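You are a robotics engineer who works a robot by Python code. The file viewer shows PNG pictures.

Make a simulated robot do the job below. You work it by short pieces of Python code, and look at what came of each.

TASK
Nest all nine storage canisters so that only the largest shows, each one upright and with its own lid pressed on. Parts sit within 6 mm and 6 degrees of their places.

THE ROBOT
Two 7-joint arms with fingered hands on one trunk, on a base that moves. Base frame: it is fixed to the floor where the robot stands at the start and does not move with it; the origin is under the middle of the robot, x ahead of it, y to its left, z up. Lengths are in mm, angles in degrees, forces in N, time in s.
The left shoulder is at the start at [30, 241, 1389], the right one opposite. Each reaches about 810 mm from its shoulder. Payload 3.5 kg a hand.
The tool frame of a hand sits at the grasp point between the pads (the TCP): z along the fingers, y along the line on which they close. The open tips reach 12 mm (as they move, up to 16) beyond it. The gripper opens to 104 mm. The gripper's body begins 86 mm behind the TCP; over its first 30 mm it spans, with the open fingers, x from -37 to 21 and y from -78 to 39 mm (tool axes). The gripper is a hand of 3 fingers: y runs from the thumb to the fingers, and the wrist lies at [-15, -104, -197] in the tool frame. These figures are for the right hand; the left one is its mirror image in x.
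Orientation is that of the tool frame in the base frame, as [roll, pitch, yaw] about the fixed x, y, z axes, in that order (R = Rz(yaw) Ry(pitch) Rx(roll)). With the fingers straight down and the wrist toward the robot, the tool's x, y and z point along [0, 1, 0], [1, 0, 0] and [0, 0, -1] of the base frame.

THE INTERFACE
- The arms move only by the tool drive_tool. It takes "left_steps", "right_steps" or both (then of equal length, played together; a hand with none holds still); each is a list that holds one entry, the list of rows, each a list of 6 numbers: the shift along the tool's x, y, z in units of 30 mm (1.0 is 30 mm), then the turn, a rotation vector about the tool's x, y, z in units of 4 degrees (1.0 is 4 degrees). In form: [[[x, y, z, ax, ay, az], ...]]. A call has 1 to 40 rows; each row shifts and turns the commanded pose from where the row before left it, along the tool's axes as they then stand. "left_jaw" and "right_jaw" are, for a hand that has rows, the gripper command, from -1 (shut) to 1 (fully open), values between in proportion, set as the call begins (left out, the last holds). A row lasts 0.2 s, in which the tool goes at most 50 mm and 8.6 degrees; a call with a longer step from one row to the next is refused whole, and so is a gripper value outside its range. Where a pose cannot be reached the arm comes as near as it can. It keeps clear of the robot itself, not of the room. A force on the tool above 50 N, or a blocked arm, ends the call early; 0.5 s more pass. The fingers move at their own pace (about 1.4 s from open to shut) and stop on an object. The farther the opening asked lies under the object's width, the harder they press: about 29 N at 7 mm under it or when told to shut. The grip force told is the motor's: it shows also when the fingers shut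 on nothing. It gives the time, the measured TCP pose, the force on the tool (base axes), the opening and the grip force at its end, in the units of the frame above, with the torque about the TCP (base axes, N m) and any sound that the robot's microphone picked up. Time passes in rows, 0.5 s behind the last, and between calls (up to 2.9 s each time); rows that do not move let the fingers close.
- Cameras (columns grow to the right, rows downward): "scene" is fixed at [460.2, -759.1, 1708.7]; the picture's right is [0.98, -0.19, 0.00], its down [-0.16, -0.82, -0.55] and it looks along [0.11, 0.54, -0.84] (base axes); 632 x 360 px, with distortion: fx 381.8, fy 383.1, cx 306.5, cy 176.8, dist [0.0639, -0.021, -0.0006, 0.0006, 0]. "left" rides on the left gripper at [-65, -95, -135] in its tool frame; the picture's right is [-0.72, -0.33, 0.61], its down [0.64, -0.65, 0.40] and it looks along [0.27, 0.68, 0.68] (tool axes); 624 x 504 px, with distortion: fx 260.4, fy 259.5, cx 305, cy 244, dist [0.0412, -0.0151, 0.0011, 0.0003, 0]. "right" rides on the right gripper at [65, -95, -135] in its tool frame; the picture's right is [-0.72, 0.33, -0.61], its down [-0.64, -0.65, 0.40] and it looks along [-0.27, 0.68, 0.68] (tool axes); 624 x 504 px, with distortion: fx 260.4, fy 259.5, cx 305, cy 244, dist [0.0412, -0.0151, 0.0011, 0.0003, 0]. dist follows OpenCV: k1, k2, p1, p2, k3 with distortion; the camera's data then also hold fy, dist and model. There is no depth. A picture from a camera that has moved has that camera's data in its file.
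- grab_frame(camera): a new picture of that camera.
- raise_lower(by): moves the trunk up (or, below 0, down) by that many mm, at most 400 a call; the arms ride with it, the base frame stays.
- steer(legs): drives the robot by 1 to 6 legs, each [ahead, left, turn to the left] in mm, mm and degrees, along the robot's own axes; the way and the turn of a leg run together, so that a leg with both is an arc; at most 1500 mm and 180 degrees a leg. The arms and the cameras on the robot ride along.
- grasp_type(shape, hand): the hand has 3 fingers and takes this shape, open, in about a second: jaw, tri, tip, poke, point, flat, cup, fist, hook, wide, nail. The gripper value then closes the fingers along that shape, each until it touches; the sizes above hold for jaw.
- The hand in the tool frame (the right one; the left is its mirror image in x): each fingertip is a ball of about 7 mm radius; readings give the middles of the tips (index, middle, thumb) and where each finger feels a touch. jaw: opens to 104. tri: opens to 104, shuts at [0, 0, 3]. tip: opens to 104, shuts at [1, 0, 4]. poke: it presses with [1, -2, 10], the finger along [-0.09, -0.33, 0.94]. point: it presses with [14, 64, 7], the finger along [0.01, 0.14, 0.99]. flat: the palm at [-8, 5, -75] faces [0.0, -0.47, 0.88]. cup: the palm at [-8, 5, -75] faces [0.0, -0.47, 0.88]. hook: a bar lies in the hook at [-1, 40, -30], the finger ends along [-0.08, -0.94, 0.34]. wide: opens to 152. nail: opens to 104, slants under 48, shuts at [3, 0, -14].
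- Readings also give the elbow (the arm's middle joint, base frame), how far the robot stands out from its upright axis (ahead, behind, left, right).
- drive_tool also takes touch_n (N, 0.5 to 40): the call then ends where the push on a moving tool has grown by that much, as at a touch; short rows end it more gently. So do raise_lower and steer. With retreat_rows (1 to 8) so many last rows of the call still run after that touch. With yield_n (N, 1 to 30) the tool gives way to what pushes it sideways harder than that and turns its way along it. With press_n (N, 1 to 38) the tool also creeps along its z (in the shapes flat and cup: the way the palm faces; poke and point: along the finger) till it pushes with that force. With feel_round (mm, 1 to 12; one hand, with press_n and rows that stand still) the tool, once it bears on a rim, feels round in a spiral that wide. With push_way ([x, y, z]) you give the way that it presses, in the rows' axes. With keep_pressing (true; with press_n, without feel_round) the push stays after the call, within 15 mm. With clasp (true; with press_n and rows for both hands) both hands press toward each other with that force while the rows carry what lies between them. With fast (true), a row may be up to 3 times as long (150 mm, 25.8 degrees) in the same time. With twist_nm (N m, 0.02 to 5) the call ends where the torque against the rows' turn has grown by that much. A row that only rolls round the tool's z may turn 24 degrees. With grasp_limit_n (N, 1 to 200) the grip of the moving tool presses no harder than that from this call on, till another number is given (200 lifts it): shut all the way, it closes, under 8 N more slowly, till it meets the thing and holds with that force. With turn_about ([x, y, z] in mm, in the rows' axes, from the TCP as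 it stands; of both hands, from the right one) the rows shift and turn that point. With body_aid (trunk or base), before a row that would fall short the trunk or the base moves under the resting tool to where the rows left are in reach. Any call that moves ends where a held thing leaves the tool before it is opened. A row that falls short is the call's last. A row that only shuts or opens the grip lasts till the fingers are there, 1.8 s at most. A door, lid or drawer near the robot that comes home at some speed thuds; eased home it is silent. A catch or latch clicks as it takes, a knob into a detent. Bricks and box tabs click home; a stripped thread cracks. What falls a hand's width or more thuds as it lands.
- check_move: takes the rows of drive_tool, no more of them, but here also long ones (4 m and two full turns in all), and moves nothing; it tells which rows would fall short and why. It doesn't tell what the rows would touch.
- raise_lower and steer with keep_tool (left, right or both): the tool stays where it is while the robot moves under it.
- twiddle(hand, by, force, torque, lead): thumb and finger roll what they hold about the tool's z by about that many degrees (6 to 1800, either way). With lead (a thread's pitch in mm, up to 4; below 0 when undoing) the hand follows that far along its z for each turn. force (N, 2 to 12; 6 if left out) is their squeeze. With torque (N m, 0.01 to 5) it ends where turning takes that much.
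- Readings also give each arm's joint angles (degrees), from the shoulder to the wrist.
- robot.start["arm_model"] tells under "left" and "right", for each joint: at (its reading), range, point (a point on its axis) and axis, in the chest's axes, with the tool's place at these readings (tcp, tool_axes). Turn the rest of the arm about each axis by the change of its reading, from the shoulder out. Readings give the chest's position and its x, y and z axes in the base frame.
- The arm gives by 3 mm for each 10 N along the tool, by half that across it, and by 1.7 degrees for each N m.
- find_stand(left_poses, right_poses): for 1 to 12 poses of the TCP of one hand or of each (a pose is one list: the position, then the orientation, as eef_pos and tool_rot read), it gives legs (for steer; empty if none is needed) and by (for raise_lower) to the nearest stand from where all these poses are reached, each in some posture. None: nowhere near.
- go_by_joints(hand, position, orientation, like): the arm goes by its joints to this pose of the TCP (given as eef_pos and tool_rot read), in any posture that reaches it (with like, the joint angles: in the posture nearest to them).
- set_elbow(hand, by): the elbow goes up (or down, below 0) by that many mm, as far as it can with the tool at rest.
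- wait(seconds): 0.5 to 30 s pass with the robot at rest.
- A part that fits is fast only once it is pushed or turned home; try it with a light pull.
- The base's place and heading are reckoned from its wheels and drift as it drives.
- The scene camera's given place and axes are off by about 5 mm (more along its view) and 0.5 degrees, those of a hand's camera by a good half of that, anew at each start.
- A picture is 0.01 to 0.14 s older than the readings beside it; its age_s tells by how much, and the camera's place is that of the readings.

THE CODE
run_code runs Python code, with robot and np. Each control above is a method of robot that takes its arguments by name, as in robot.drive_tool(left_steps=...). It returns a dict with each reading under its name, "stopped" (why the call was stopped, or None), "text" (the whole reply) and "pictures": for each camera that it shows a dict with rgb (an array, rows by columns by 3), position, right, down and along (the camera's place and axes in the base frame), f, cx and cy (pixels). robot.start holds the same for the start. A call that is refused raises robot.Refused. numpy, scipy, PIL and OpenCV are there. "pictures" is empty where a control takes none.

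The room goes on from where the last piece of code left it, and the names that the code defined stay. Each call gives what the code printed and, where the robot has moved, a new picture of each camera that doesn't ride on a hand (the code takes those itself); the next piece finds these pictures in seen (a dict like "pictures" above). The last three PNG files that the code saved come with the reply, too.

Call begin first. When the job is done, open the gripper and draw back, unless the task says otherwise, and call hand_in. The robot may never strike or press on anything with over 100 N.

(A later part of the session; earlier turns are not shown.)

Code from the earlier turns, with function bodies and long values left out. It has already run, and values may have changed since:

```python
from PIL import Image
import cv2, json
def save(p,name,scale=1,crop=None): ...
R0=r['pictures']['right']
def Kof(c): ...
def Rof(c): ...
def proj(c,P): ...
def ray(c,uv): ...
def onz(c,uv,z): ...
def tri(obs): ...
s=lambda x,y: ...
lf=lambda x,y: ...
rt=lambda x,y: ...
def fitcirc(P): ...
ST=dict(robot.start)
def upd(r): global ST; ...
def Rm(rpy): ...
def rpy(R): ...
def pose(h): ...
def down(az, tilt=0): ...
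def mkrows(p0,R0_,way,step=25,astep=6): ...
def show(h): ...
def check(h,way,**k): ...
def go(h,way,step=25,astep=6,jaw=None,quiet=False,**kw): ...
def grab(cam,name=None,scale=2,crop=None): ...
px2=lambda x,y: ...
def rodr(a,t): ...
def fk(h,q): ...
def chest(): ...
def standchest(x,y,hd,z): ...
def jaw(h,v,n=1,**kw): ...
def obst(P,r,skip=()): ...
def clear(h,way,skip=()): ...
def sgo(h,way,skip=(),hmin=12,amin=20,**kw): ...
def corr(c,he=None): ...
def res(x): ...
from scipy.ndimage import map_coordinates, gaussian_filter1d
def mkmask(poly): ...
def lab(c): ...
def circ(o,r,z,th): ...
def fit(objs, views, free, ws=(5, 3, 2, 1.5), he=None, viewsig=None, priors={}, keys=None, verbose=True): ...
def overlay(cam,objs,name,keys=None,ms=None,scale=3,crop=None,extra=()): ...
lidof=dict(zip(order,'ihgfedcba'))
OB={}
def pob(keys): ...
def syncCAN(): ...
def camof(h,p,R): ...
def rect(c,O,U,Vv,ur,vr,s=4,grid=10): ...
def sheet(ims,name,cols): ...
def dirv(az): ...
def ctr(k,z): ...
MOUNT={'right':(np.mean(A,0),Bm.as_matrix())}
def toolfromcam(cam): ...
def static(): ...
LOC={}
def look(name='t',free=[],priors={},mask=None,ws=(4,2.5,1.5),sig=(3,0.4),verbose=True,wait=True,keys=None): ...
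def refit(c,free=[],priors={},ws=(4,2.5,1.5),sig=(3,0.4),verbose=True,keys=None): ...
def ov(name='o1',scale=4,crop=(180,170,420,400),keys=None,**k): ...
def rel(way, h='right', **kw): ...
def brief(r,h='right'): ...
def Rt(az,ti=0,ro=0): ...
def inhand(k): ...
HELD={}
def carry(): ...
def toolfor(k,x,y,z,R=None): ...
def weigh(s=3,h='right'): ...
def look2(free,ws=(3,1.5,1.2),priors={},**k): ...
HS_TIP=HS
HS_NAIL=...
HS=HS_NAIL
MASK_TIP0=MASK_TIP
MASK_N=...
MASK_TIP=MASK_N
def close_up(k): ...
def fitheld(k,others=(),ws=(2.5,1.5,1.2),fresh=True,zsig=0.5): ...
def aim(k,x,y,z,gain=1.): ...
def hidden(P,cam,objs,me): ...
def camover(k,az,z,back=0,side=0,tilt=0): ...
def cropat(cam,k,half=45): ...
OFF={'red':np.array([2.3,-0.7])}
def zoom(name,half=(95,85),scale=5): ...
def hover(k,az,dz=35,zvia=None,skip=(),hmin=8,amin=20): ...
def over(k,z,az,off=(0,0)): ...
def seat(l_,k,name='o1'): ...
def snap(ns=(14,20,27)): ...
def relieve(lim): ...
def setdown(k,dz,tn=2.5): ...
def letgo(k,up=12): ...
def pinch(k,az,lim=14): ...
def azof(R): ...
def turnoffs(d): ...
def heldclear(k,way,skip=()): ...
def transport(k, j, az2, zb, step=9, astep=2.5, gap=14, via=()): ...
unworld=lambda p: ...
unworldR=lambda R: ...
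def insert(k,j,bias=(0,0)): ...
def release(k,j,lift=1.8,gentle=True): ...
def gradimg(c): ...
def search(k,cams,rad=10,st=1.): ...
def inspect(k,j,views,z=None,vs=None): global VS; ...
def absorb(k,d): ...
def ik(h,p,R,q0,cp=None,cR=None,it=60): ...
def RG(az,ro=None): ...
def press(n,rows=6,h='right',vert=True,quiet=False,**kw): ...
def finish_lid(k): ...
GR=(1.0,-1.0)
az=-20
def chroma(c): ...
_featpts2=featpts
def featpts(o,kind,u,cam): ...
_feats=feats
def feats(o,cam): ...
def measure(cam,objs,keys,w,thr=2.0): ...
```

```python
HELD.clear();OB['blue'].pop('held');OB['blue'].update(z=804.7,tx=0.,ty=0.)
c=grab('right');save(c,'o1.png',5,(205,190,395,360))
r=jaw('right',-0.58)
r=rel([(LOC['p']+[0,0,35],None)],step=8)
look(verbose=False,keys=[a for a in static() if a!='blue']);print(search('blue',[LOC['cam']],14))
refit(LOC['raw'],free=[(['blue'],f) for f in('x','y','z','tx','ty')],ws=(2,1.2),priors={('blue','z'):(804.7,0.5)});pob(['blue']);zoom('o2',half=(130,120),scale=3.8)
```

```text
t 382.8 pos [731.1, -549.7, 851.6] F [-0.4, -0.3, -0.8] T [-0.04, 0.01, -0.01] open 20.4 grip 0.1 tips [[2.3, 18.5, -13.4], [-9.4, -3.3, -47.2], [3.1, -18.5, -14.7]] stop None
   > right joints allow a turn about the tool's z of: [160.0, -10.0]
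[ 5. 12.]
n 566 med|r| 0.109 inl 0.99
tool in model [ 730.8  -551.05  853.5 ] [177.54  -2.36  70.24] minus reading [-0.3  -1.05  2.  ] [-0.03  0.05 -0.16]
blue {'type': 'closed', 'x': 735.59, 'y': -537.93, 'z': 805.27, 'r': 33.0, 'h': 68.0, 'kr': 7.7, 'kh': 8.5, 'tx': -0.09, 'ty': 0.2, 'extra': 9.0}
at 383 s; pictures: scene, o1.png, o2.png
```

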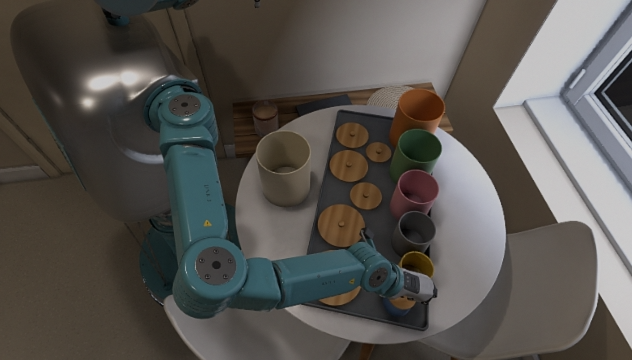

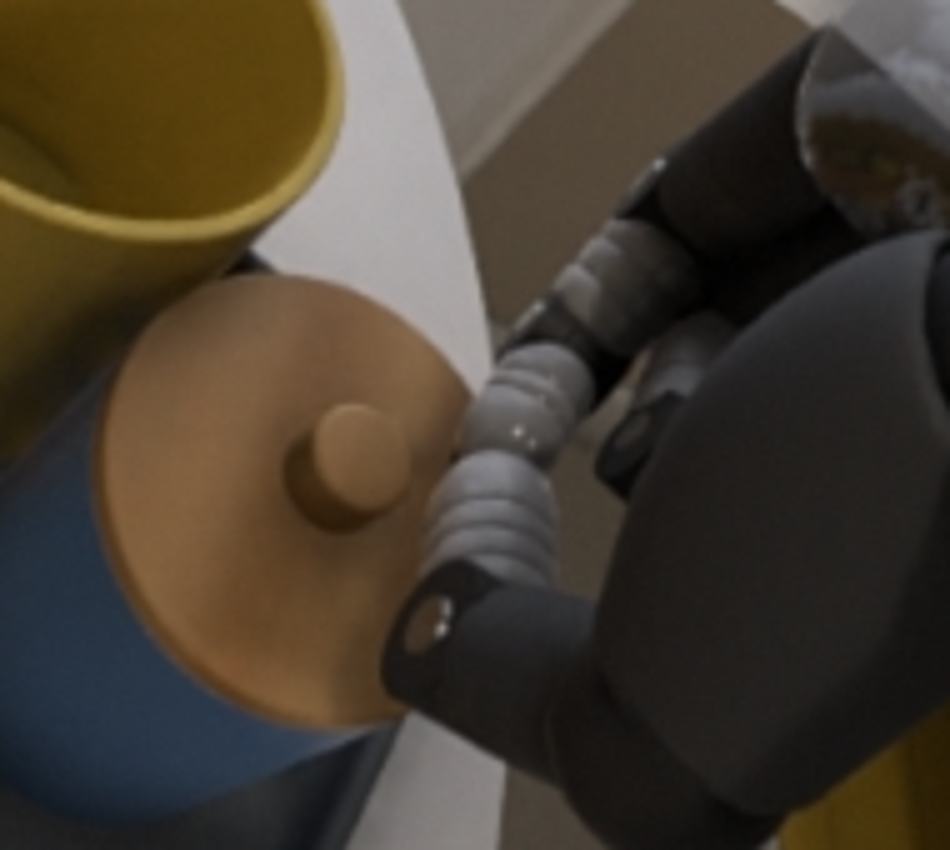

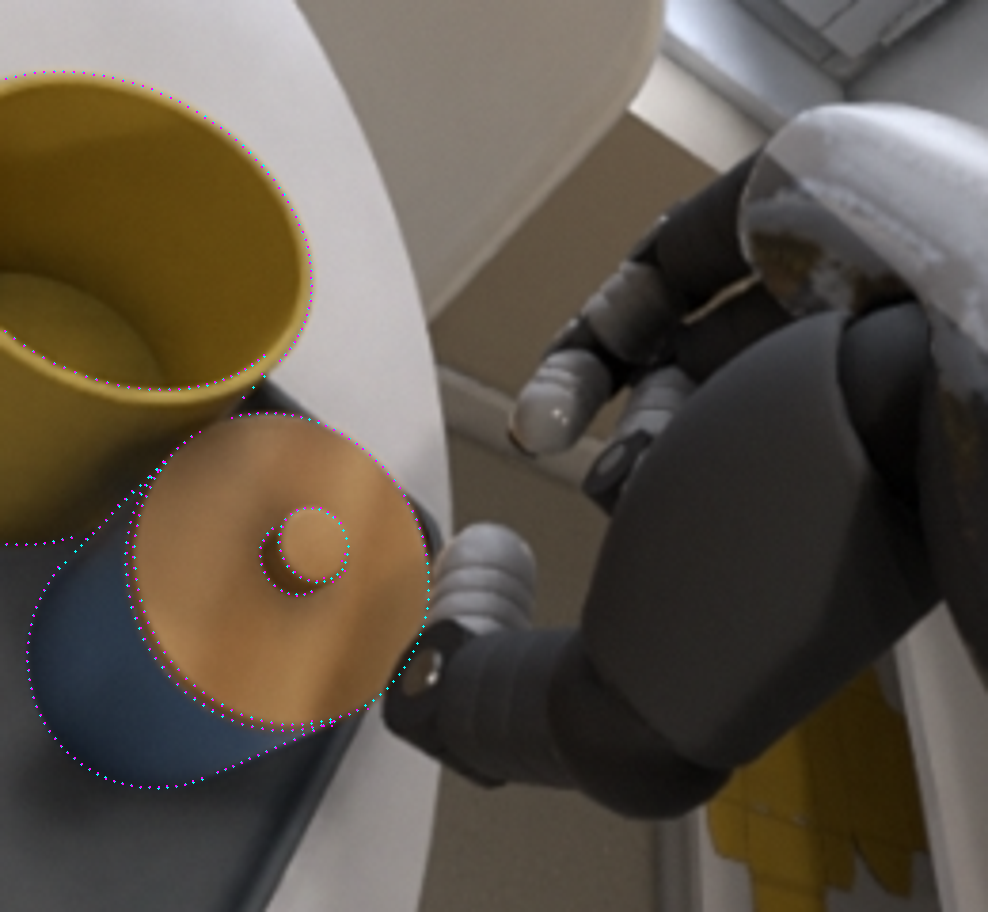

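```python
OB['blue'].update(z=804.7,tx=0.,ty=0.);syncCAN()
r=sgo('right',[((735,-520,960),down(-10)),((790,-250,1000),down(15))])
r=upd(robot.set_elbow(hand='right',by=-120));show('right')
r=sgo('right',[((720,10,1015),down(33))])
r=sgo('left',[((728,166,1010),down(-47,22))],amin=10)
if r:
    ims=[]
    for sh,ws_ in(('jaw',(66,79,92)),('wide',(105,118,131))):
        r=upd(robot.grasp_type(shape=sh,hand='right'));mx=r['right_opening'];print(sh,mx,r['right_fingertips'])
        for w_ in ws_:
            r=jaw('right',2*w_/mx-1);print(sh,w_,r['right_fingertips'],r['right_opening'])
            c=grab('left');p,R=pose('right');ims.append(rect(c,p,R[:,1],R[:,2],(-100,100),(-105,25),s=3.2))
    sheet(ims,'o1',2)
```

```text
clear {'hand': (65, 'blue'), 'arm': (208, 'blue')}
right t 387.1 pos [790.2, -251.7, 1001.3] rot [180.0, 0.2, 105.0] F [0.1, -1.0, -0.2] T [0.03, 0.0, 0.0] open 20.5 grip 0.1 elbow [504.9, -497.2, 1161.0] q [88.1, 90.7, -70.3, 115.4, 69.8, -68.5, 41.4] chest [209.7, -40.6, 1159.2] stop None
right t 389.0 pos [791.0, -251.3, 1000.8] rot [179.9, 0.1, 105.0] F [-1.0, -0.8, -0.5] T [0.0, -0.02, 0.03] open 20.5 grip 0.1 elbow [506.9, -498.7, 1160.3] q [88.8, 90.9, -69.7, 115.8, 70.3, -69.3, 41.3] chest [209.6, -39.2, 1153.7] stop None
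clear {'hand': (143, 'green'), 'arm': (195, 'beige')}
right t 391.7 pos [720.4, 10.8, 1013.3] rot [-179.6, 0.1, 123.0] F [-0.7, 1.6, 0.1] T [0.0, 0.01, -0.01] open 20.5 grip 0.0 elbow [630.7, -328.8, 1141.5] q [95.0, 50.0, -71.4, 116.1, 61.8, -85.8, 58.4] chest [209.5, -38.2, 1153.1] stop None
clear {'hand': (134, 'wall'), 'arm': (47, 'wall')}
left t 394.2 pos [726.3, 165.3, 1010.5] rot [158.0, 0.2, 43.1] F [-0.6, 0.6, 0.3] T [0.01, -0.06, 0.02] open 103.9 grip 0.1 elbow [363.3, 318.5, 1050.3] q [75.6, 4.1, -39.4, 63.5, 77.4, -67.8, -37.5] chest [209.2, -39.9, 1159.2] stop None
jaw 92.6 [[5.3, 56.0, 2.9], [-10.8, 51.4, 4.3], [0.6, -56.9, 2.1]]
jaw 66 [[5.8, 44.1, 3.8], [-11.0, 45.3, 3.6], [0.0, -45.4, 3.5]] 73.7
jaw 79 [[6.3, 50.6, 3.7], [-10.1, 51.4, 4.6], [0.7, -52.2, 3.3]] 88.0
jaw 92 [[5.5, 57.8, 2.5], [-10.9, 59.2, 4.0], [0.6, -59.5, 2.2]] 103.7
wide 148.4 [[6.2, 81.8, -12.6], [-11.1, 80.0, -12.0], [-0.5, -82.0, -13.7]]
wide 105 [[5.8, 60.3, 1.6], [-10.6, 61.4, 3.8], [0.3, -61.6, 0.9]] 106.4
wide 118 [[5.8, 65.2, 0.4], [-11.1, 68.5, -0.7], [-0.1, -67.7, -2.8]] 116.2
wide 131 [[5.5, 73.1, -6.5], [-10.6, 73.8, -6.3], [0.3, -75.0, -6.7]] 134.1
at 407 s; pictures: scene, o1.png
```

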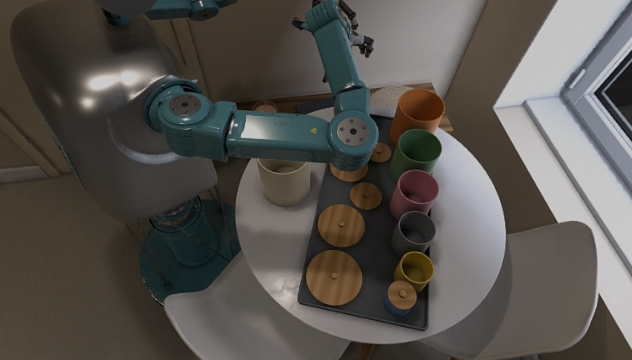

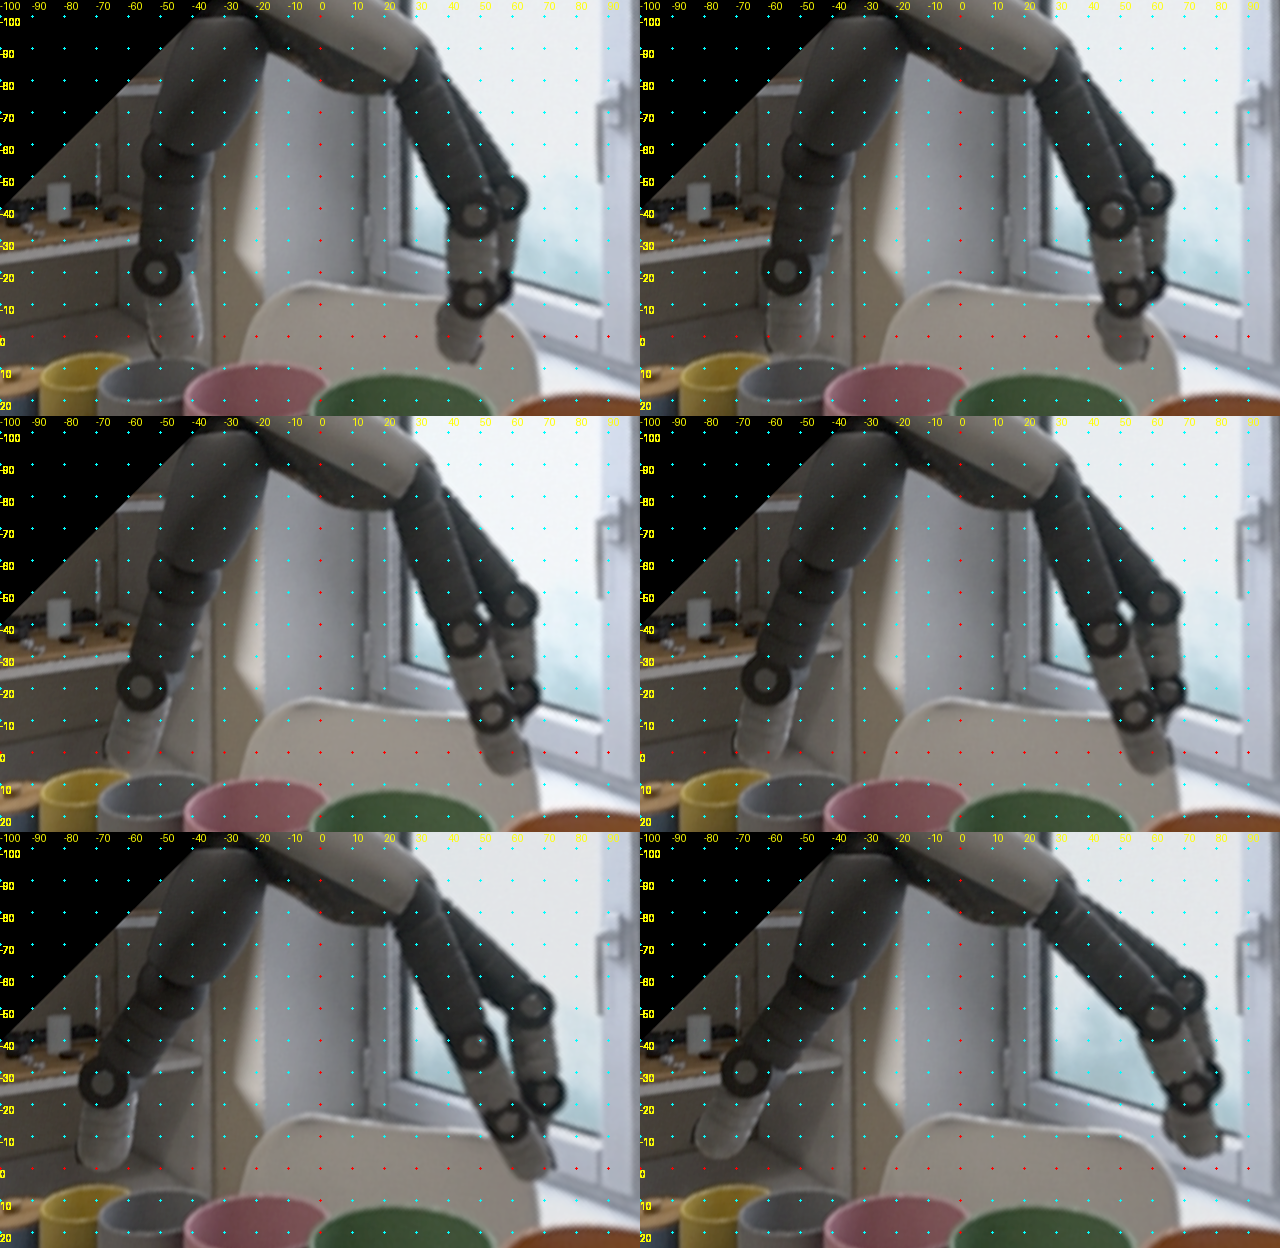

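```python
r=sgo('left',[((600,215,1090),down(0,20))],amin=10,quiet=True)
r=upd(robot.grasp_type(shape='tri',hand='right'))
r=upd(robot.set_elbow(hand='right',by=-70));show('right')
PALM=mkmask([(1248,440),(1160,465),(1110,425),(915,385),(770,355),(725,390),(722,450),(660,520),(640,600),(700,715),(835,645),(900,750),(1010,840),(1050,1008),(1248,1008)])
def openmodel(w,shape):
    y=w/2+7;zt=3.5 if w<106 else 3.5-(w-106)*0.38;xi,xm=(8.7,-8.7) if shape=='tri' else (6,-11)
    ch=[[((xi,y,zt),7.5),((xi,y+(2 if w<85 else -4),zt-16),8),((xi,min(y+5,50) if w<125 else 61,zt-42),9),((xi-2,31,-85),10)],
        [((xm,y,zt),7.5),((xm,y+3,zt-19),8),((xm,min(y+10,70),zt-49),9),((xm,33,-88),10)],
        [((0,-y,zt),8),((0,-y-(6 if w<85 else -2),zt-24),9),((0,-48,-57),12),((0,-36,-88),19)]]
    S=[]
    for c in ch:
        for (a,ra),(b,rb) in zip(c[:-1],c[1:]):
            for t in np.linspace(0,1,4):S.append((tuple(np.array(a)*(1-t)+np.array(b)*t),ra*(1-t)+rb*t))
    return S
def sethand(w,shape):
    global HS,MASK_TIP
    if shape=='nail':HS=HS_NAIL;MASK_TIP=MASK_N;return
    S=openmodel(w,shape);HS=S[::2]+HS_NAIL[-5:]
    c=dict(R0);c={k:v for k,v in c.items() if k not in('rgb','lab')};c['position']=MOUNT['right'][0];c['right'],c['down'],c['along']=MOUNT['right'][1];c['cam']='right';c=corr(c)
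    m=PALM.astype(np.uint8)
    for P,r_ in S:
        uv=proj(c,P)[0];d=(np.array(P)-c['position'])@c['along'];cv2.circle(m,(int(uv[0]),int(uv[1])),int(260*(r_+2.5)/d*1.1)+2,1,-1)
    MASK_TIP=m>0
def jv(w,shape):return float(np.clip(2*w/(152 if shape=='wide' else 104)-1,-1,1))
def bodypose(k,az,z,shape):
    R=down(az);return ctr(k,z)-R@np.array([0 if shape=='tri' else -1.3,0,0]),R
shape='tri';az=-35;k='blue';sethand(82,shape)
w=bodypose(k,az,OB[k]['z']+35,shape)
r=sgo('right',[((790,-250,990),down(10)),(np.r_[w[0][:2],930],w[1]),w],jaw=jv(82,shape));print(ST['right_fingertips'])
look(free=[([k],f) for f in'xy']);pob([k,'yellow'])
im=LOC['raw']['rgb'].copy();im[MASK_TIP]=im[MASK_TIP]//2+np.array([0,40,0],np.uint8);Image.fromarray(im).resize((1248,1008)).save('o1.png')
print(clear('right',[bodypose(k,az,OB[k]['z']-3,shape)],skip=(k,)))
```

```text
right t 410.7 pos [720.3, 10.9, 1013.5] rot [-179.8, -0.1, 122.9] F [0.4, 0.1, 0.0] T [0.01, 0.0, -0.04] open 96.8 grip 0.1 elbow [627.2, -302.7, 1079.3] q [75.8, 43.0, -48.5, 116.0, 52.4, -97.6, 50.0] chest [209.7, -40.7, 1158.6] stop None
clear {'hand': (19, 'blue'), 'arm': (155, 'beige')}
right t 417.0 pos [735.6, -538.9, 841.6] rot [179.9, -0.1, 55.3] F [-1.3, 0.1, -0.5] T [-0.03, 0.01, -0.01] open 80.7 grip 0.0 elbow [430.8, -525.3, 1216.0] q [52.5, 111.2, -84.9, 102.6, 45.8, -35.9, 92.9] chest [208.3, -39.6, 1160.2] stop None
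[[8.0, 49.1, 3.8], [-9.4, 48.0, 3.9], [-0.1, -49.1, 2.9]]
n 480 med|r| 0.132 inl 0.99
tool in model [ 735.98 -538.28  842.26] [179.91  -0.02  55.2 ] minus reading [0.58 0.52 0.46] [ 0.08  0.08 -0.1 ]
blue {'type': 'closed', 'x': 735.96, 'y': -538.09, 'z': 804.7, 'r': 33.0, 'h': 68.0, 'kr': 7.7, 'kh': 8.5, 'tx': 0.0, 'ty': 0.0, 'extra': 9.0}
yellow {'type': 'can', 'x': 788.43, 'y': -485.94, 'z': 818.67, 'r': 39.5, 'h': 81.8, 'w': 3.08}
({'hand': (26, 'yellow'), 'arm': (141, 'blue')}, np.float64(0.0), array([ 53.3 , 106.  , -90.32,  98.63,  38.89, -34.  , 100.03]))
at 418 s; pictures: scene, o1.png
```

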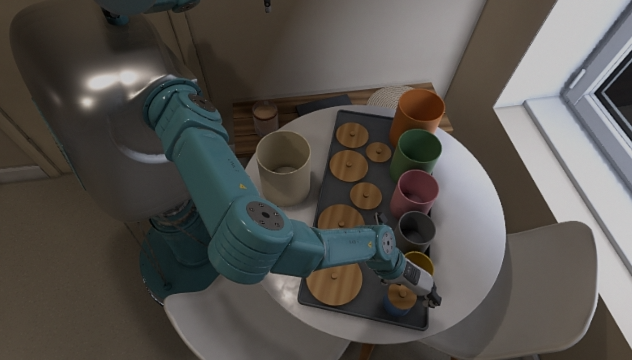

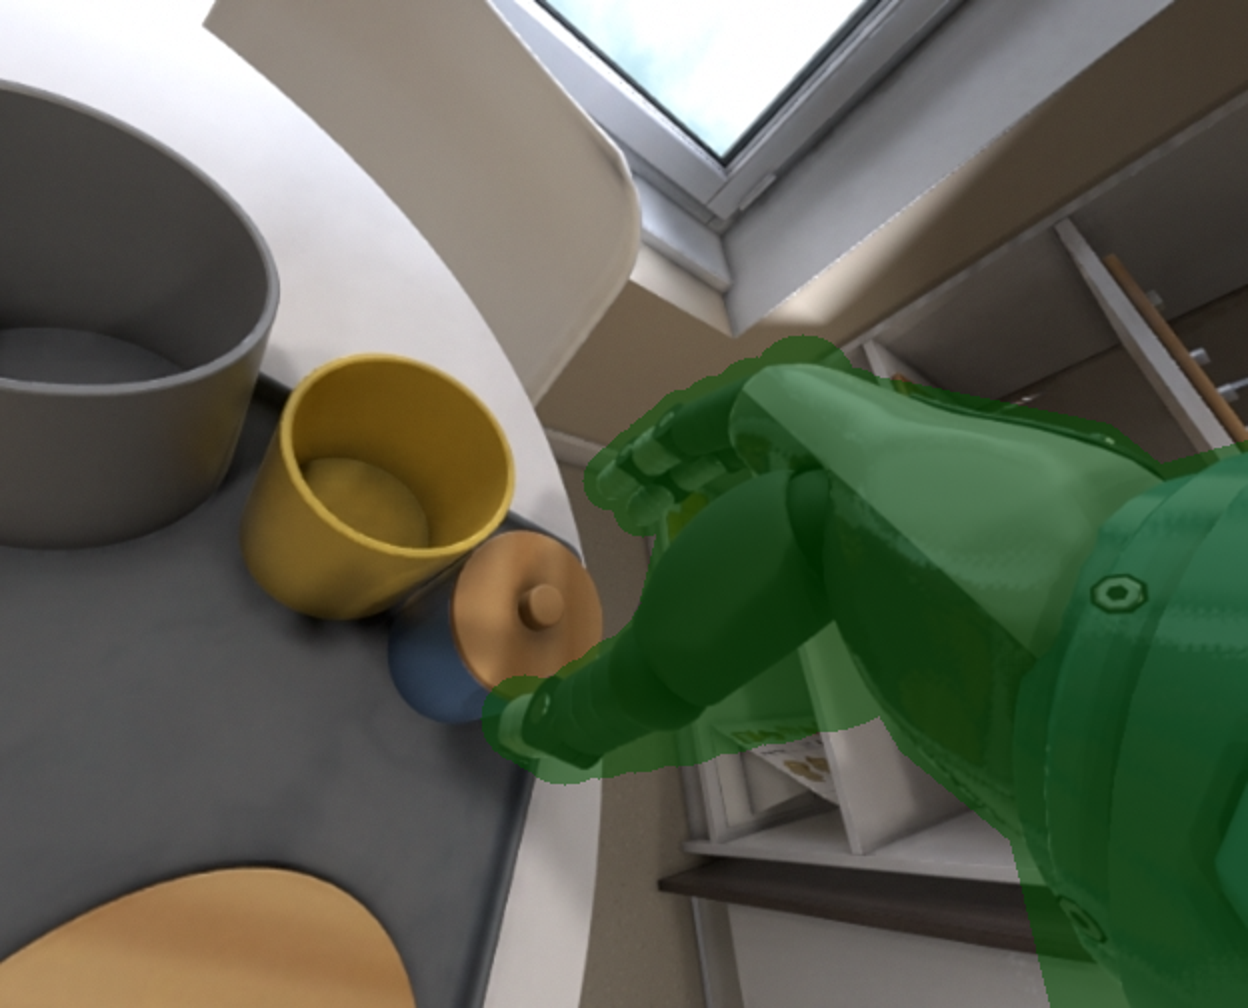

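```python
def bodygrip(k,az,shape,lim,depth=6.5):
    D=2*OB[k]['r'];zt=3.5 if D<106 else 3.5-(D-106)*0.38;z=OB[k]['z']-depth+zt
    rel([bodypose(k,az,z+22,shape)],step=6,quiet=True);look(verbose=False,free=[([k],f) for f in'xy'],ws=(2,1.2))
    r=rel([bodypose(k,az,z,shape)],step=3,touch_n=3,quiet=True)
    if r['stopped']:brief(r);return False
    r=jaw('right',-1,n=2,grasp_limit_n=6);r=jaw('right',-1,n=4,grasp_limit_n=lim);brief(r);sethand(D,shape)
    look(verbose=False,free=[([k],f) for f in'xy'],ws=(3,1.5,1.2));HELD[k]=(inhand(k),0);OB[k]['held']=True;return True
if bodygrip(k,az,shape,16):
    r=rel([(LOC['p']+[-3,-3,7],None)],step=2);weigh(4);fitheld(k);zoom('o1',half=(130,120),scale=3.8)
```

```text
t 423.6 pos [736.5, -538.3, 801.4] F [-0.2, -1.3, 0.0] T [-0.01, 0.03, 0.02] open 58.7 grip 15.6 tips [[9.2, 37.3, 3.4], [-9.2, 36.7, 3.8], [0.1, -36.6, 3.4]] stop None
   > right_mean force: [0.11, 0.35, -0.08]
   > right_touch: [[7.7, 32.5, 4.3], [-8.1, 33.4, 4.4], [-0.3, -31.0, 2.8]]
   > right joints allow a turn about the tool's z of: [130.0, -110.0]
blue in tool [ 0.84  2.28 -2.79] tilt in tool (about x,y) [-0.04  0.03]
t 425.5 pos [732.3, -541.0, 807.5] F [-0.6, 0.7, -1.3] T [0.0, 0.03, -0.02] open 58.7 grip 15.6 tips [[9.2, 37.3, 3.4], [-9.2, 36.7, 3.8], [0.1, -36.6, 3.4]] stop None
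   > right_touch: [[7.7, 32.9, 4.5], [-7.6, 33.2, 3.9], [0.2, -32.1, 2.6]]
   > right joints allow a turn about the tool's z of: [130.0, -110.0]
mean force [0.04, 0.03, -1.15] grip 16.0 open 58.7
n 457 med|r| 0.154 inl 0.98
tool in model [ 732.38 -541.4   808.09] [-180.      0.02   55.23] minus reading [-0.02 -0.5   0.69] [ 0.04  0.1  -0.17]
blue in tool [ 1.    2.14 -2.87] tilt in tool (about x,y) [ 0.02 -1.3 ]
blue {'type': 'closed', 'x': 734.71, 'y': -541.8, 'z': 810.96, 'r': 33.0, 'h': 68.0, 'kr': 7.7, 'kh': 8.5, 'tx': -1.07, 'ty': 0.78, 'extra': 9.0, 'held': 1.0}
bottom centre [ 733.79 -543.07  742.97]
at 430 s; pictures: scene, o1.png
```

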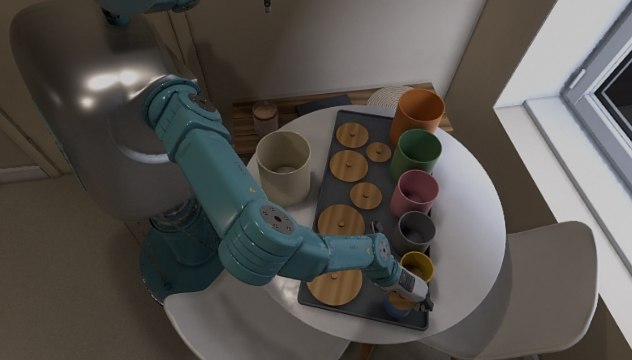

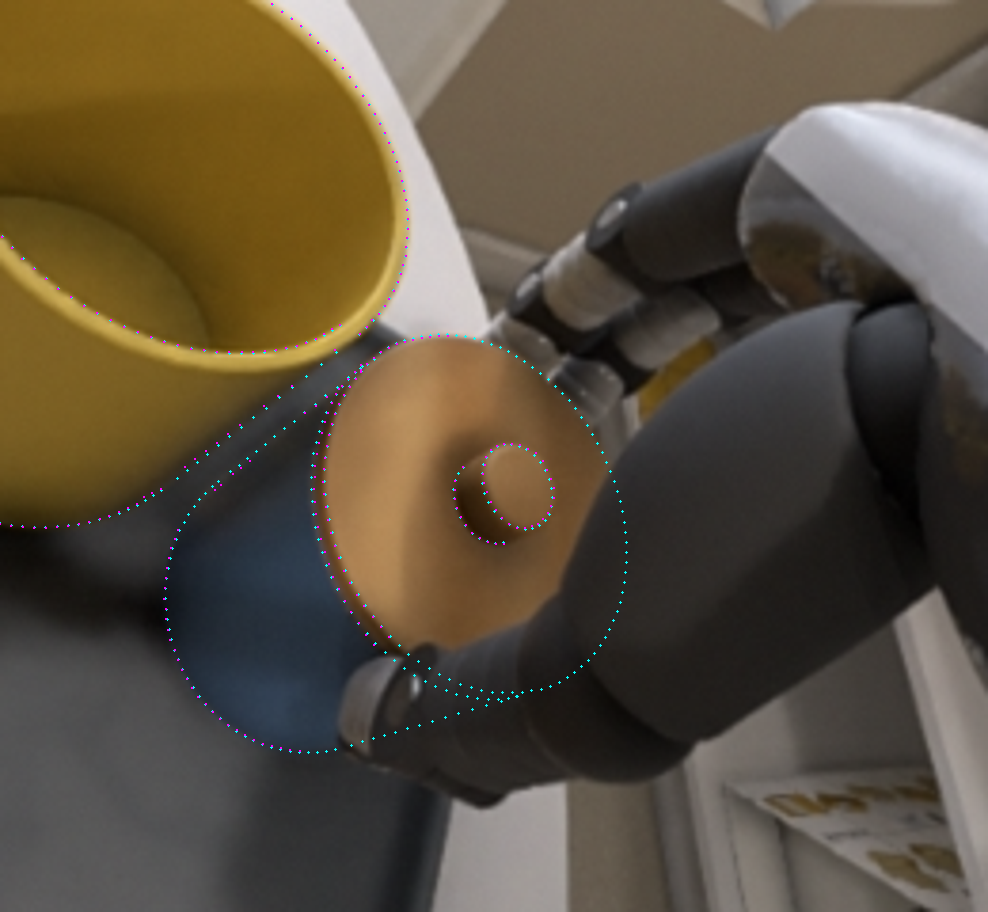

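```python
def insert2(k,j,bias=(0,0),name='o3'):
    o=OB[j];h=OB[k]['h']
    rel([aim(k,o['x'],o['y'],o['z']+h+6)],step=4,quiet=True);fitheld(k,[j]);o=OB[j]
    rel([aim(k,o['x'],o['y'],o['z']+h+3)],step=3,quiet=True)
    r=rel([toolfor(k,o['x'],o['y'],o['z']+28)],step=4,touch_n=3,quiet=True)
    if r['stopped']:brief(r);look();return False
    OB[k].update(inside=j,only=('top','seam','ktop','kbot'))
    look(verbose=False);carry();refit(LOC['raw'],free=[([k],f) for f in'xy']+[([j],f) for f in'xy'],ws=(2,1.5,1.2),verbose=False);HELD[k]=(inhand(k),0);o=OB[j]
    print('offset',OB[k]['x']-o['x'],OB[k]['y']-o['y'])
    rel([toolfor(k,o['x']+bias[0],o['y']+bias[1],o['z']+21)],step=3,quiet=True)
    r=rel([toolfor(k,o['x']+bias[0],o['y']+bias[1],o['z']+2)],step=1.2,touch_n=2.5)
    look(verbose=False);carry();print('lid top over rim',OB[k]['z']-o['z'],'offset',OB[k]['x']-o['x'],OB[k]['y']-o['y']);zoom(name,half=(150,140),scale=3.2);return bool(r['stopped'])
r=rel([(LOC['p']+[-3,-3,5],None)],step=3,quiet=True);carry()
if transport('blue','yellow',-20,833,step=7):
    fitheld('blue',['yellow']);zoom('o2',half=(150,140),scale=3.2)
    print(OFF);b=-np.mean([OFF['red'],np.zeros(2)],0);b*=min(1,1.5/np.linalg.norm(b))
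    insert2('blue','yellow',b)
```

```text
every row is in reach {'hand': (31, 'yellow'), 'arm': (162, 'blue')} (np.float64(9.3), 'yellow') [ 45.73 111.05 -67.08 100.69  64.22 -34.45  66.46]
t 437.3 pos [785.8, -486.5, 897.2] F [0.1, -0.3, -0.4] T [0.0, -0.02, 0.01] open 56.9 grip 15.9 tips [[9.2, 37.3, 3.4], [-7.5, 37.2, 4.2], [-2.5, -35.5, 2.9]] stop None
   > right_touch: [[7.7, 32.3, 4.1], [-8.5, 33.0, 3.9], [-0.3, -31.1, 2.3]]
   > right joints allow a turn about the tool's z of: [140.0, -10.0]
n 524 med|r| 0.121 inl 0.96
tool in model [ 785.91 -486.44  898.4 ] [-179.73   -1.24   69.99] minus reading [0.11 0.16 1.1 ] [ 0.06  0.05 -0.01]
blue in tool [-0.05  2.25 -3.09] tilt in tool (about x,y) [0.86 1.01]
blue {'type': 'closed', 'x': 788.0, 'y': -487.33, 'z': 901.47, 'r': 33.0, 'h': 68.0, 'kr': 7.7, 'kh': 8.5, 'tx': 2.5, 'ty': 0.3, 'extra': 9.0, 'held': 1.0}
yellow {'type': 'can', 'x': 788.38, 'y': -485.73, 'z': 818.67, 'r': 39.5, 'h': 81.8, 'w': 3.08}
bottom centre [ 787.65 -484.36  833.53]
{'red': array([ 1.51, -4.39]), 'lg': array([ 1.09, -2.02])}
n 535 med|r| 0.129 inl 0.97
tool in model [ 786.43 -484.4   889.12] [179.02   0.79  69.99] minus reading [ 0.33 -0.8   0.72] [ 0.08  0.2  -0.21]
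blue in tool [ 0.51  1.98 -3.22] tilt in tool (about x,y) [0.72 1.16]
blue {'type': 'closed', 'x': 788.43, 'y': -484.54, 'z': 892.36, 'r': 33.0, 'h': 68.0, 'kr': 7.7, 'kh': 8.5, 'tx': 0.26, 'ty': -0.37, 'extra': 9.0, 'held': 1.0}
yellow {'type': 'can', 'x': 788.34, 'y': -485.7, 'z': 818.67, 'r': 39.5, 'h': 81.8, 'w': 3.08}
bottom centre [ 788.87 -484.23  824.36]
blue in tool [ 0.65  1.87 -3.22] tilt in tool (about x,y) [0.52 1.34]
offset 0.5989392066397841 0.4952118342030758
t 445.9 pos [787.1, -484.7, 831.4] F [-0.8, 1.4, 0.5] T [0.0, -0.04, 0.01] open 56.5 grip 16.5 tips [[9.3, 36.8, 4.3], [-9.0, 36.6, 3.4], [0.0, -35.7, 3.4]] stop stopped in row 7 (right hand): the force on the tool changed by as much as was asked; the commanded pose now lies on the row's line, as far along as the tool got
   > right_touch: [[8.3, 32.4, 4.5], [-9.3, 33.6, 5.2], [-0.9, -32.7, 2.9]]
   > right joints allow a turn about the tool's z of: [130.0, -20.0]
   > stopped in row 7 (right hand): the force on the tool changed by as much as was asked; the commanded pose now lies on the row's line, as far along as the tool got
lid top over rim 16.149085862683478 offset -0.7012644287540297 0.8147789364684854
at 446 s; pictures: scene, o2.png, o3.png
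```

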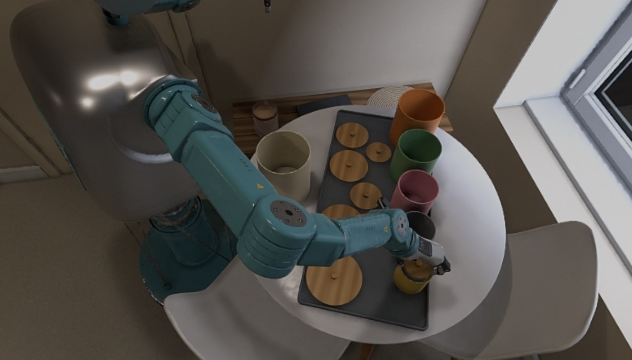

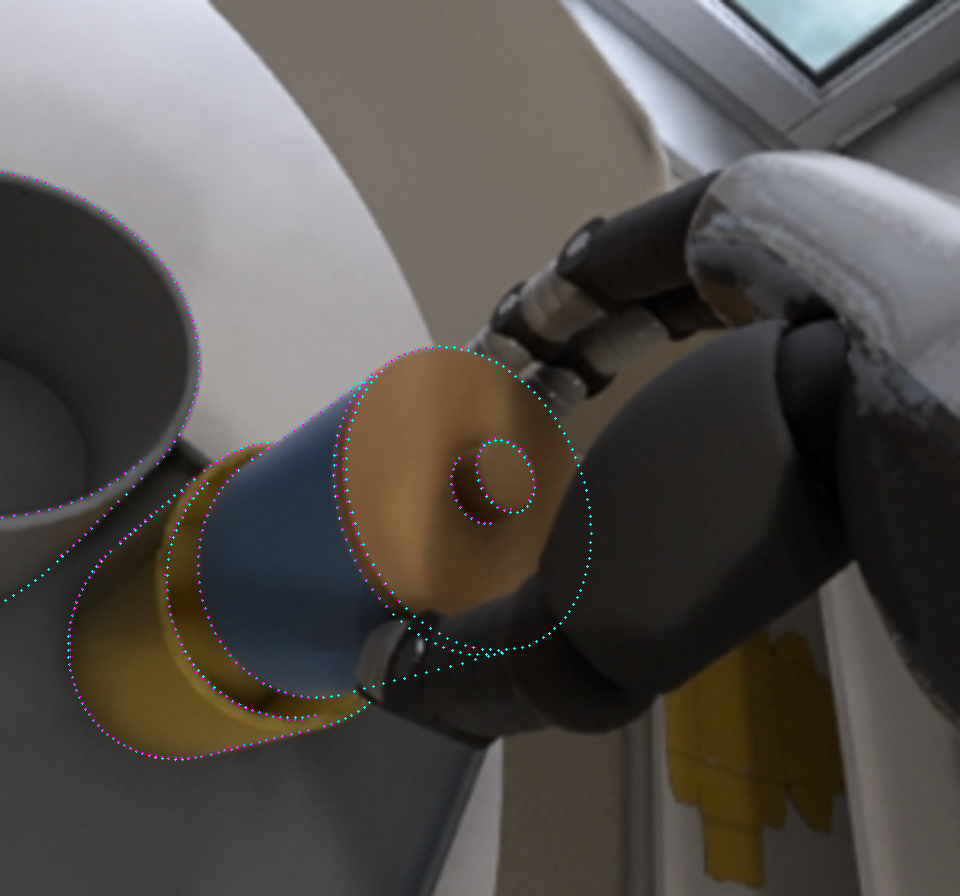

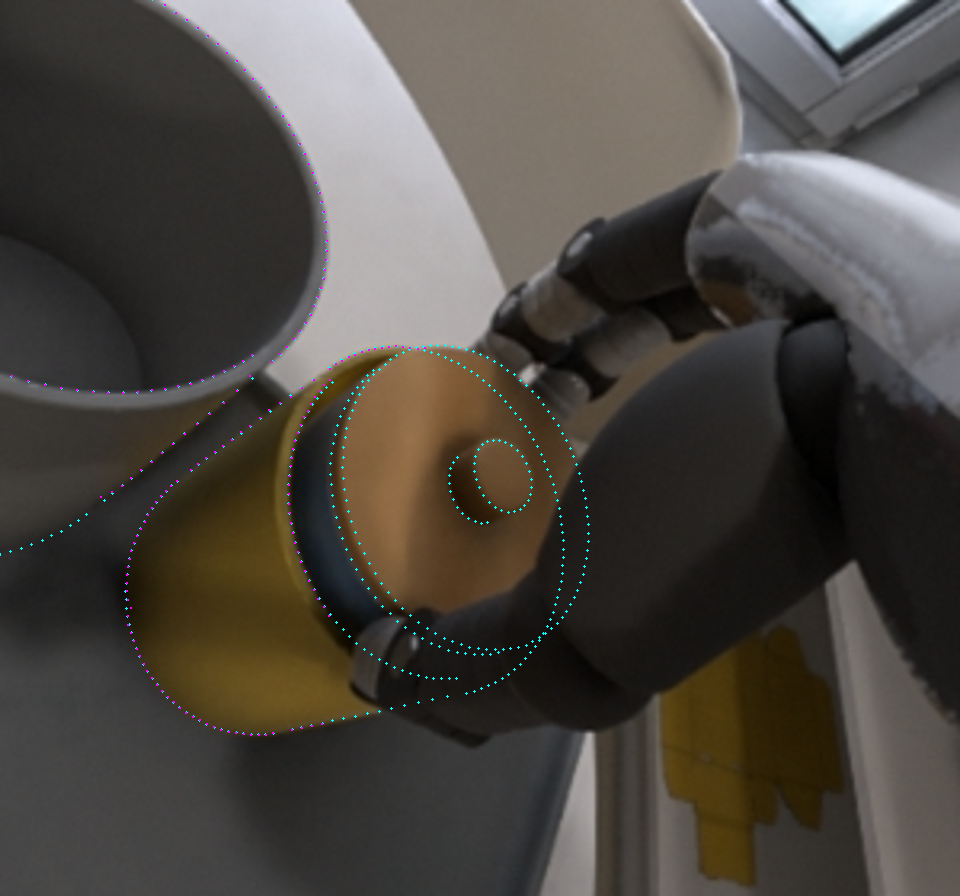

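```python
def release2(k,j,shape,lims=(4,1),lift=1.0):
    rel([(LOC['p']+[0,0,lift],None)],step=1,quiet=True);D=2*OB[k]['r']
    for lim in lims:
        r=jaw('right',-1,n=5,grasp_limit_n=lim);print('lim',lim,r['right_opening'],r['right_gripper_force'],r.get('right_mean force'),r['stopped'],[l for l in r['text'].split('\n') if 'heard' in l])
        if r['stopped']:break
    r=jaw('right',jv(D+10,shape));brief(r)
    rel([(LOC['p']+[0,0,30],None)],step=6,quiet=True);HELD.pop(k,None);OB[k].pop('held',None);sethand(D+10,shape)
release2('blue','yellow',shape)
d=inspect('blue','yellow',((-20,55),(20,55)))
```

```text
lim 4 59.2 4.6 [-0.15, -0.19, -0.7] None []
lim 1 61.3 1.5 [-0.13, 0.01, -1.26] None []
t 450.2 pos [786.1, -485.5, 831.3] F [0.3, -0.2, -0.1] T [-0.02, 0.01, 0.0] open 76.8 grip 0.0 tips [[9.2, 44.5, 4.5], [-8.4, 45.3, 4.0], [0.3, -46.0, 2.7]] stop None
   > right_mean force: [-0.07, 0.04, -0.22]
   > right joints allow a turn about the tool's z of: [140.0, -20.0]
outer moved [ 0. -1.]
n 1202 med|r| 0.144 inl 0.97
offset [ 1.11 -2.62] lid top under rim 11.587841877151277
yellow {'type': 'can', 'x': 788.44, 'y': -486.54, 'z': 818.67, 'r': 39.5, 'h': 81.8, 'w': 3.08}
at 456 s; pictures: scene, o1.png, o2.png
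```

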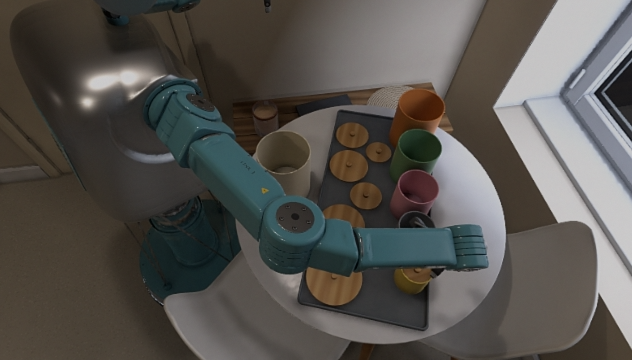

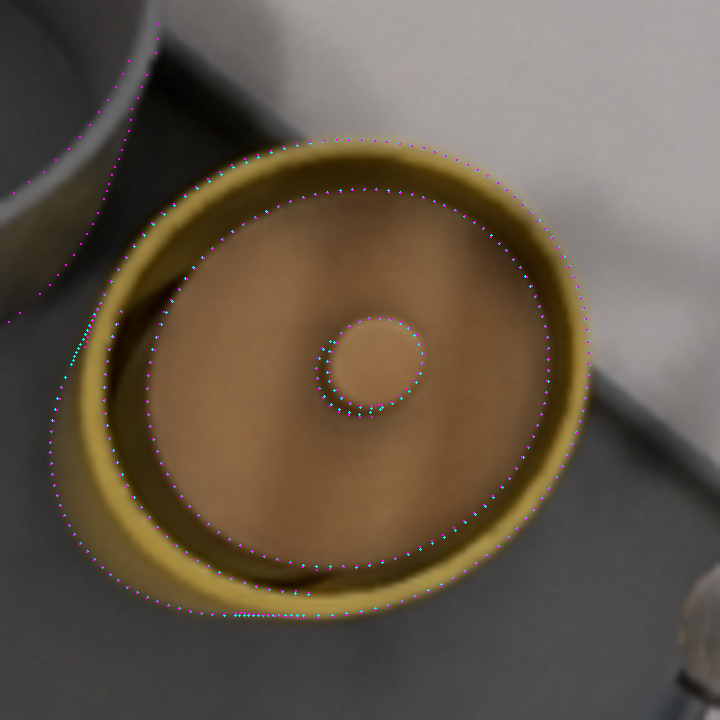

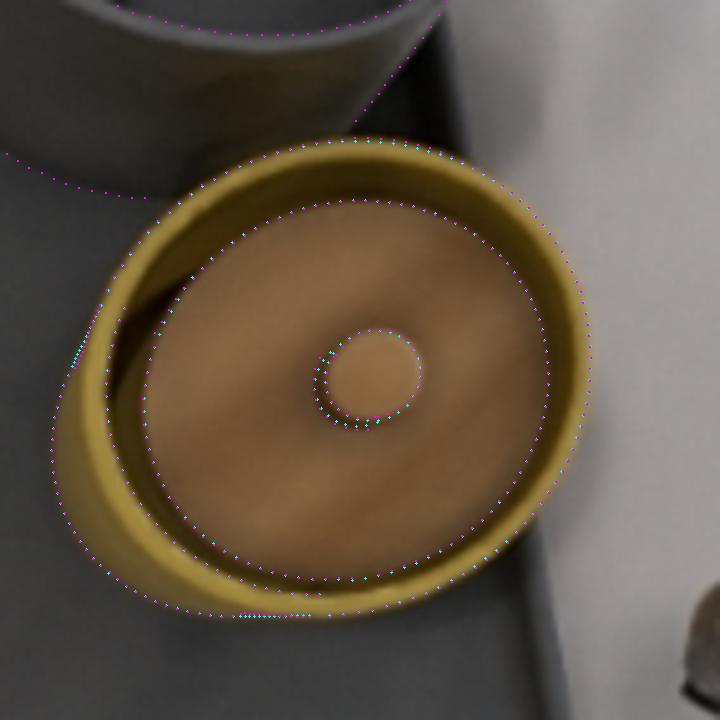

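```python
def presscheck(k,az):
    global HS,MASK_TIP
    upd(robot.grasp_type(shape='tip',hand='right'));jaw('right',-0.9,grasp_limit_n=8);HS=HS_TIP;MASK_TIP=MASK_TIP0
    z=OB[k]['z']+8.5+11.5
    r=sgo('right',[(ctr(k,z+25),down(az))],skip=(k,OB[k].get('inside')),quiet=True)
    if r is None:return
    look(verbose=False);rel([(ctr(k,z+5),down(az))],step=5,quiet=True)
    r=rel([(ctr(k,z-5),None)],step=1,touch_n=2.5,quiet=True);print('touch' if r['stopped'] else 'NO TOUCH','knob top under rim',OB[OB[k]['inside']]['z']-(LOC['p'][2]-11.8) if OB[k].get('inside') else '')
    r=press(16,rows=9);print('NEW SNAP' if 'snap' in r['text'] else 'no new snap')
    rel([(LOC['p']+[0,0,45],None)],step=6,quiet=True)
presscheck('blue',-10)
absorb('blue',d)
def tonail():
    upd(robot.grasp_type(shape='nail',hand='right'));jaw('right',-0.58);sethand(20,'nail')
tonail();ROLL=0;GR=(1.0,-1.0)
for a_ in(0,20,30,40,50,60):
  for ro in(0,6):
    ROLL=ro;w=over('f',738,a_,GR);print(a_,ro,clear('right',[(np.r_[pose('right')[0][:2],940],None),(np.r_[w[0][:2],940],w[1]),w],skip=('table',)))
ROLL=0
```

```text
touch knob top under rim 1.4878418771512543
t 467.0 pos [792.0, -488.2, 824.0] F [-2.1, 0.4, 15.9] T [0.0, 0.09, -0.03] open 6.1 grip 3.9 tips [[0.9, 7.4, 2.3], [-8.1, -1.4, -58.9], [-0.1, -10.6, 3.4]] stop None
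   > right_mean force: [-1.23, -0.36, 13.54]
   > right_touch: [[1.5, 4.9, 7.1], -, [-0.4, -7.4, 7.3]]
   > right joints allow a turn about the tool's z of: [140.0, 0.0]
no new snap
{'red': [2.6, -7.0], 'lg': [2.2, -4.6], 'blue': [1.1, -2.6]}
0 0 ({'hand': (2, 'orange'), 'arm': (24, 'beige')}, np.float64(0.0), array([ 43.72,  42.25, -48.69,  87.19,  16.73, -66.33,  69.66]))
0 6 ({'hand': (0, 'orange'), 'arm': (19, 'beige')}, np.float64(0.0), array([ 46.01,  39.62, -50.5 ,  85.42,  14.28, -71.87,  67.24]))
20 0 ({'hand': (-2, 'orange'), 'arm': (43, 'beige')}, np.float64(0.0), array([ 41.23,  45.91, -45.02,  86.22,  28.62, -52.32,  45.34]))
20 6 ({'hand': (-2, 'orange'), 'arm': (34, 'beige')}, np.float64(0.0), array([ 42.55,  44.12, -46.73,  86.87,  22.83, -57.64,  46.09]))
30 0 ({'hand': (0, 'orange'), 'arm': (53, 'green')}, np.float64(0.0), array([ 41.16,  46.95, -43.81,  83.9 ,  38.43, -46.86,  29.55]))
30 6 ({'hand': (1, 'orange'), 'arm': (44, 'beige')}, np.float64(0.0), array([ 41.69,  45.68, -45.1 ,  85.8 ,  30.39, -51.24,  32.55]))
40 0 ({'hand': (4, 'orange'), 'arm': (40, 'green')}, np.float64(0.0), array([ 41.94,  47.33, -43.05,  80.4 ,  50.77, -43.59,  11.01]))
40 6 ({'hand': (6, 'orange'), 'arm': (52, 'green')}, np.float64(0.0), array([ 41.66,  46.72, -43.99,  83.53,  40.65, -46.2 ,  16.43]))
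50 0 ({'hand': (3, 'green'), 'arm': (28, 'green')}, np.float64(0.0), array([ 43.34,  46.76, -42.19,  75.72,  64.06, -43.52,  -9.3 ]))
50 6 ({'hand': (12, 'orange'), 'arm': (40, 'green')}, np.float64(0.0), array([ 42.42,  47.08, -43.23,  80.09,  53.24, -43.5 ,  -2.32]))
60 0 ({'hand': (-10, 'green'), 'arm': (16, 'green')}, np.float64(0.0), array([ 45.42,  45.25, -41.24,  69.85,  75.76, -46.8 , -29.01]))
60 6 ({'hand': (4, 'green'), 'arm': (28, 'green')}, np.float64(0.0), array([ 43.76,  46.5 , -42.31,  75.5 ,  66.34, -44.05, -22.45]))
at 472 s; pictures: scene
```

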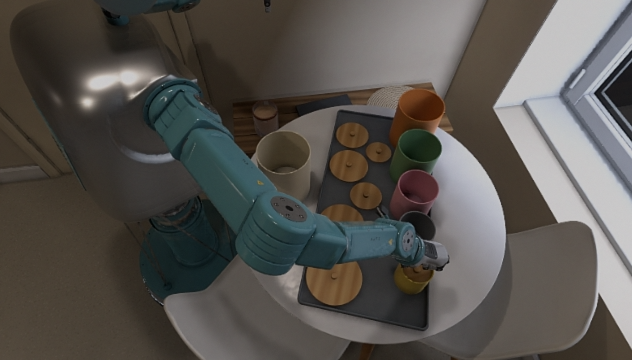

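```python
def getlid(l_,az,roll,zvia=940,lim=12,gx=None):
    global ROLL,GR
    ROLL=roll;GR=(gx if gx is not None else 1.2+roll*0.05,-1.0)
    w=over(l_,738,az,GR);print(clear('right',[(np.r_[pose('right')[0][:2],zvia],None),(np.r_[w[0][:2],zvia],w[1]),w],skip=('table',)))
    r=sgo('right',[(np.r_[pose('right')[0][:2],zvia],None),(np.r_[w[0][:2],zvia],w[1]),(np.r_[w[0][:2],zvia-50],None)],hmin=8,jaw=-0.58,quiet=True)
    if r is None:return False
    look(verbose=False);w=over(l_,775,az,GR);t=check('right',[over(l_,736,az,GR)]);cl=clear('right',[over(l_,738,az,GR)],skip=('table',));print(t.split('\n')[0],cl)
    if 'fall short' in t or cl[0]['hand'][0]<7 or cl[0]['arm'][0]<12:return False
    r=rel([w],step=5,touch_n=4,quiet=True)
    if r['stopped']:brief(r);return False
    look(free=[([l_],f) for f in'xy'],verbose=False);pinch(l_,az,lim)
    r=rel([(LOC['p']+[0,0,10],None)],step=2.5);OB[l_]['h']=4.;weigh(3)
    fitheld(l_);zoom('o1',half=(150,140),scale=3.2);return True
getlid('f',50,7)
```

```text
({'hand': (12, 'orange'), 'arm': (42, 'green')}, np.float64(0.0), array([ 42.31,  47.09, -43.38,  80.63,  51.54, -43.58,  -1.37]))
every row is in reach ({'hand': (12, 'orange'), 'arm': (42, 'green')}, np.float64(0.0), array([ 42.84,  47.22, -44.52,  80.27,  51.75, -42.96,  -0.99]))
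touch [833.4, -84.9, 739.0] [None, None, [3.0, -19.4, -7.1]]
f in tool [ 2.55 -1.11 -5.6 ] tilt in tool (about x,y) [1.91 4.56]
t 490.4 pos [833.6, -85.3, 738.7] F [0.0, -2.0, 1.8] T [-0.02, -0.02, 0.0] open 10.7 grip 6.2 tips [[3.3, 11.8, -12.9], [-8.6, -3.3, -57.6], [2.5, -13.5, -14.6]] stop None
   > right_mean force: [-0.25, -1.26, 3.24]
   > right_touch: [[3.6, 7.4, -12.9], -, [4.0, -9.3, -12.4]]
   > right joints allow a turn about the tool's z of: [140.0, -60.0]
relieved [0.08, -0.54, 0.22]
t 492.1 pos [833.5, -84.7, 738.9] F [0.2, -0.6, 0.5] T [0.0, 0.02, -0.02] open 10.1 grip 12.5 tips [[4.0, 11.3, -13.5], [-9.0, -2.1, -58.4], [2.5, -13.5, -14.6]] stop None
   > right_mean force: [-0.15, -0.08, -0.01]
   > right_touch: [[4.4, 7.5, -10.0], -, [4.7, -8.9, -11.8]]
   > right joints allow a turn about the tool's z of: [140.0, -60.0]
f in tool [ 3.71 -0.81 -5.64] tilt in tool (about x,y) [1.98 4.55]
t 493.9 pos [831.5, -84.8, 749.3] F [-0.3, -1.2, 0.4] T [-0.01, -0.01, 0.0] open 9.8 grip 12.2 tips [[4.3, 10.2, -12.3], [-9.0, -2.1, -58.4], [2.5, -13.5, -14.6]] stop None
   > right_touch: [[3.0, 7.0, -10.4], -, [4.2, -8.3, -11.3]]
   > right joints allow a turn about the tool's z of: [140.0, -70.0]
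mean force [0.11, -0.02, -0.27] grip 12.2 open 9.8
n 387 med|r| 0.117 inl 0.98
tool in model [832.15 -85.92 748.85] [177.86   4.89 139.9 ] minus reading [ 0.55 -1.02 -0.45] [-0.12  0.11 -0.12]
f in tool [ 4.   -1.16 -5.66] tilt in tool (about x,y) [2.31 4.3 ]
f {'type': 'lid', 'x': 827.86, 'y': -84.09, 'z': 754.1, 'r': 39.4, 'h': 4.0, 'kr': 7.62, 'kh': 8.46, 'held': 1.0, 'tx': -0.52, 'ty': -0.33}
bottom centre [827.88 -84.13 750.1 ]
at 497 s; pictures: scene, o1.png
```

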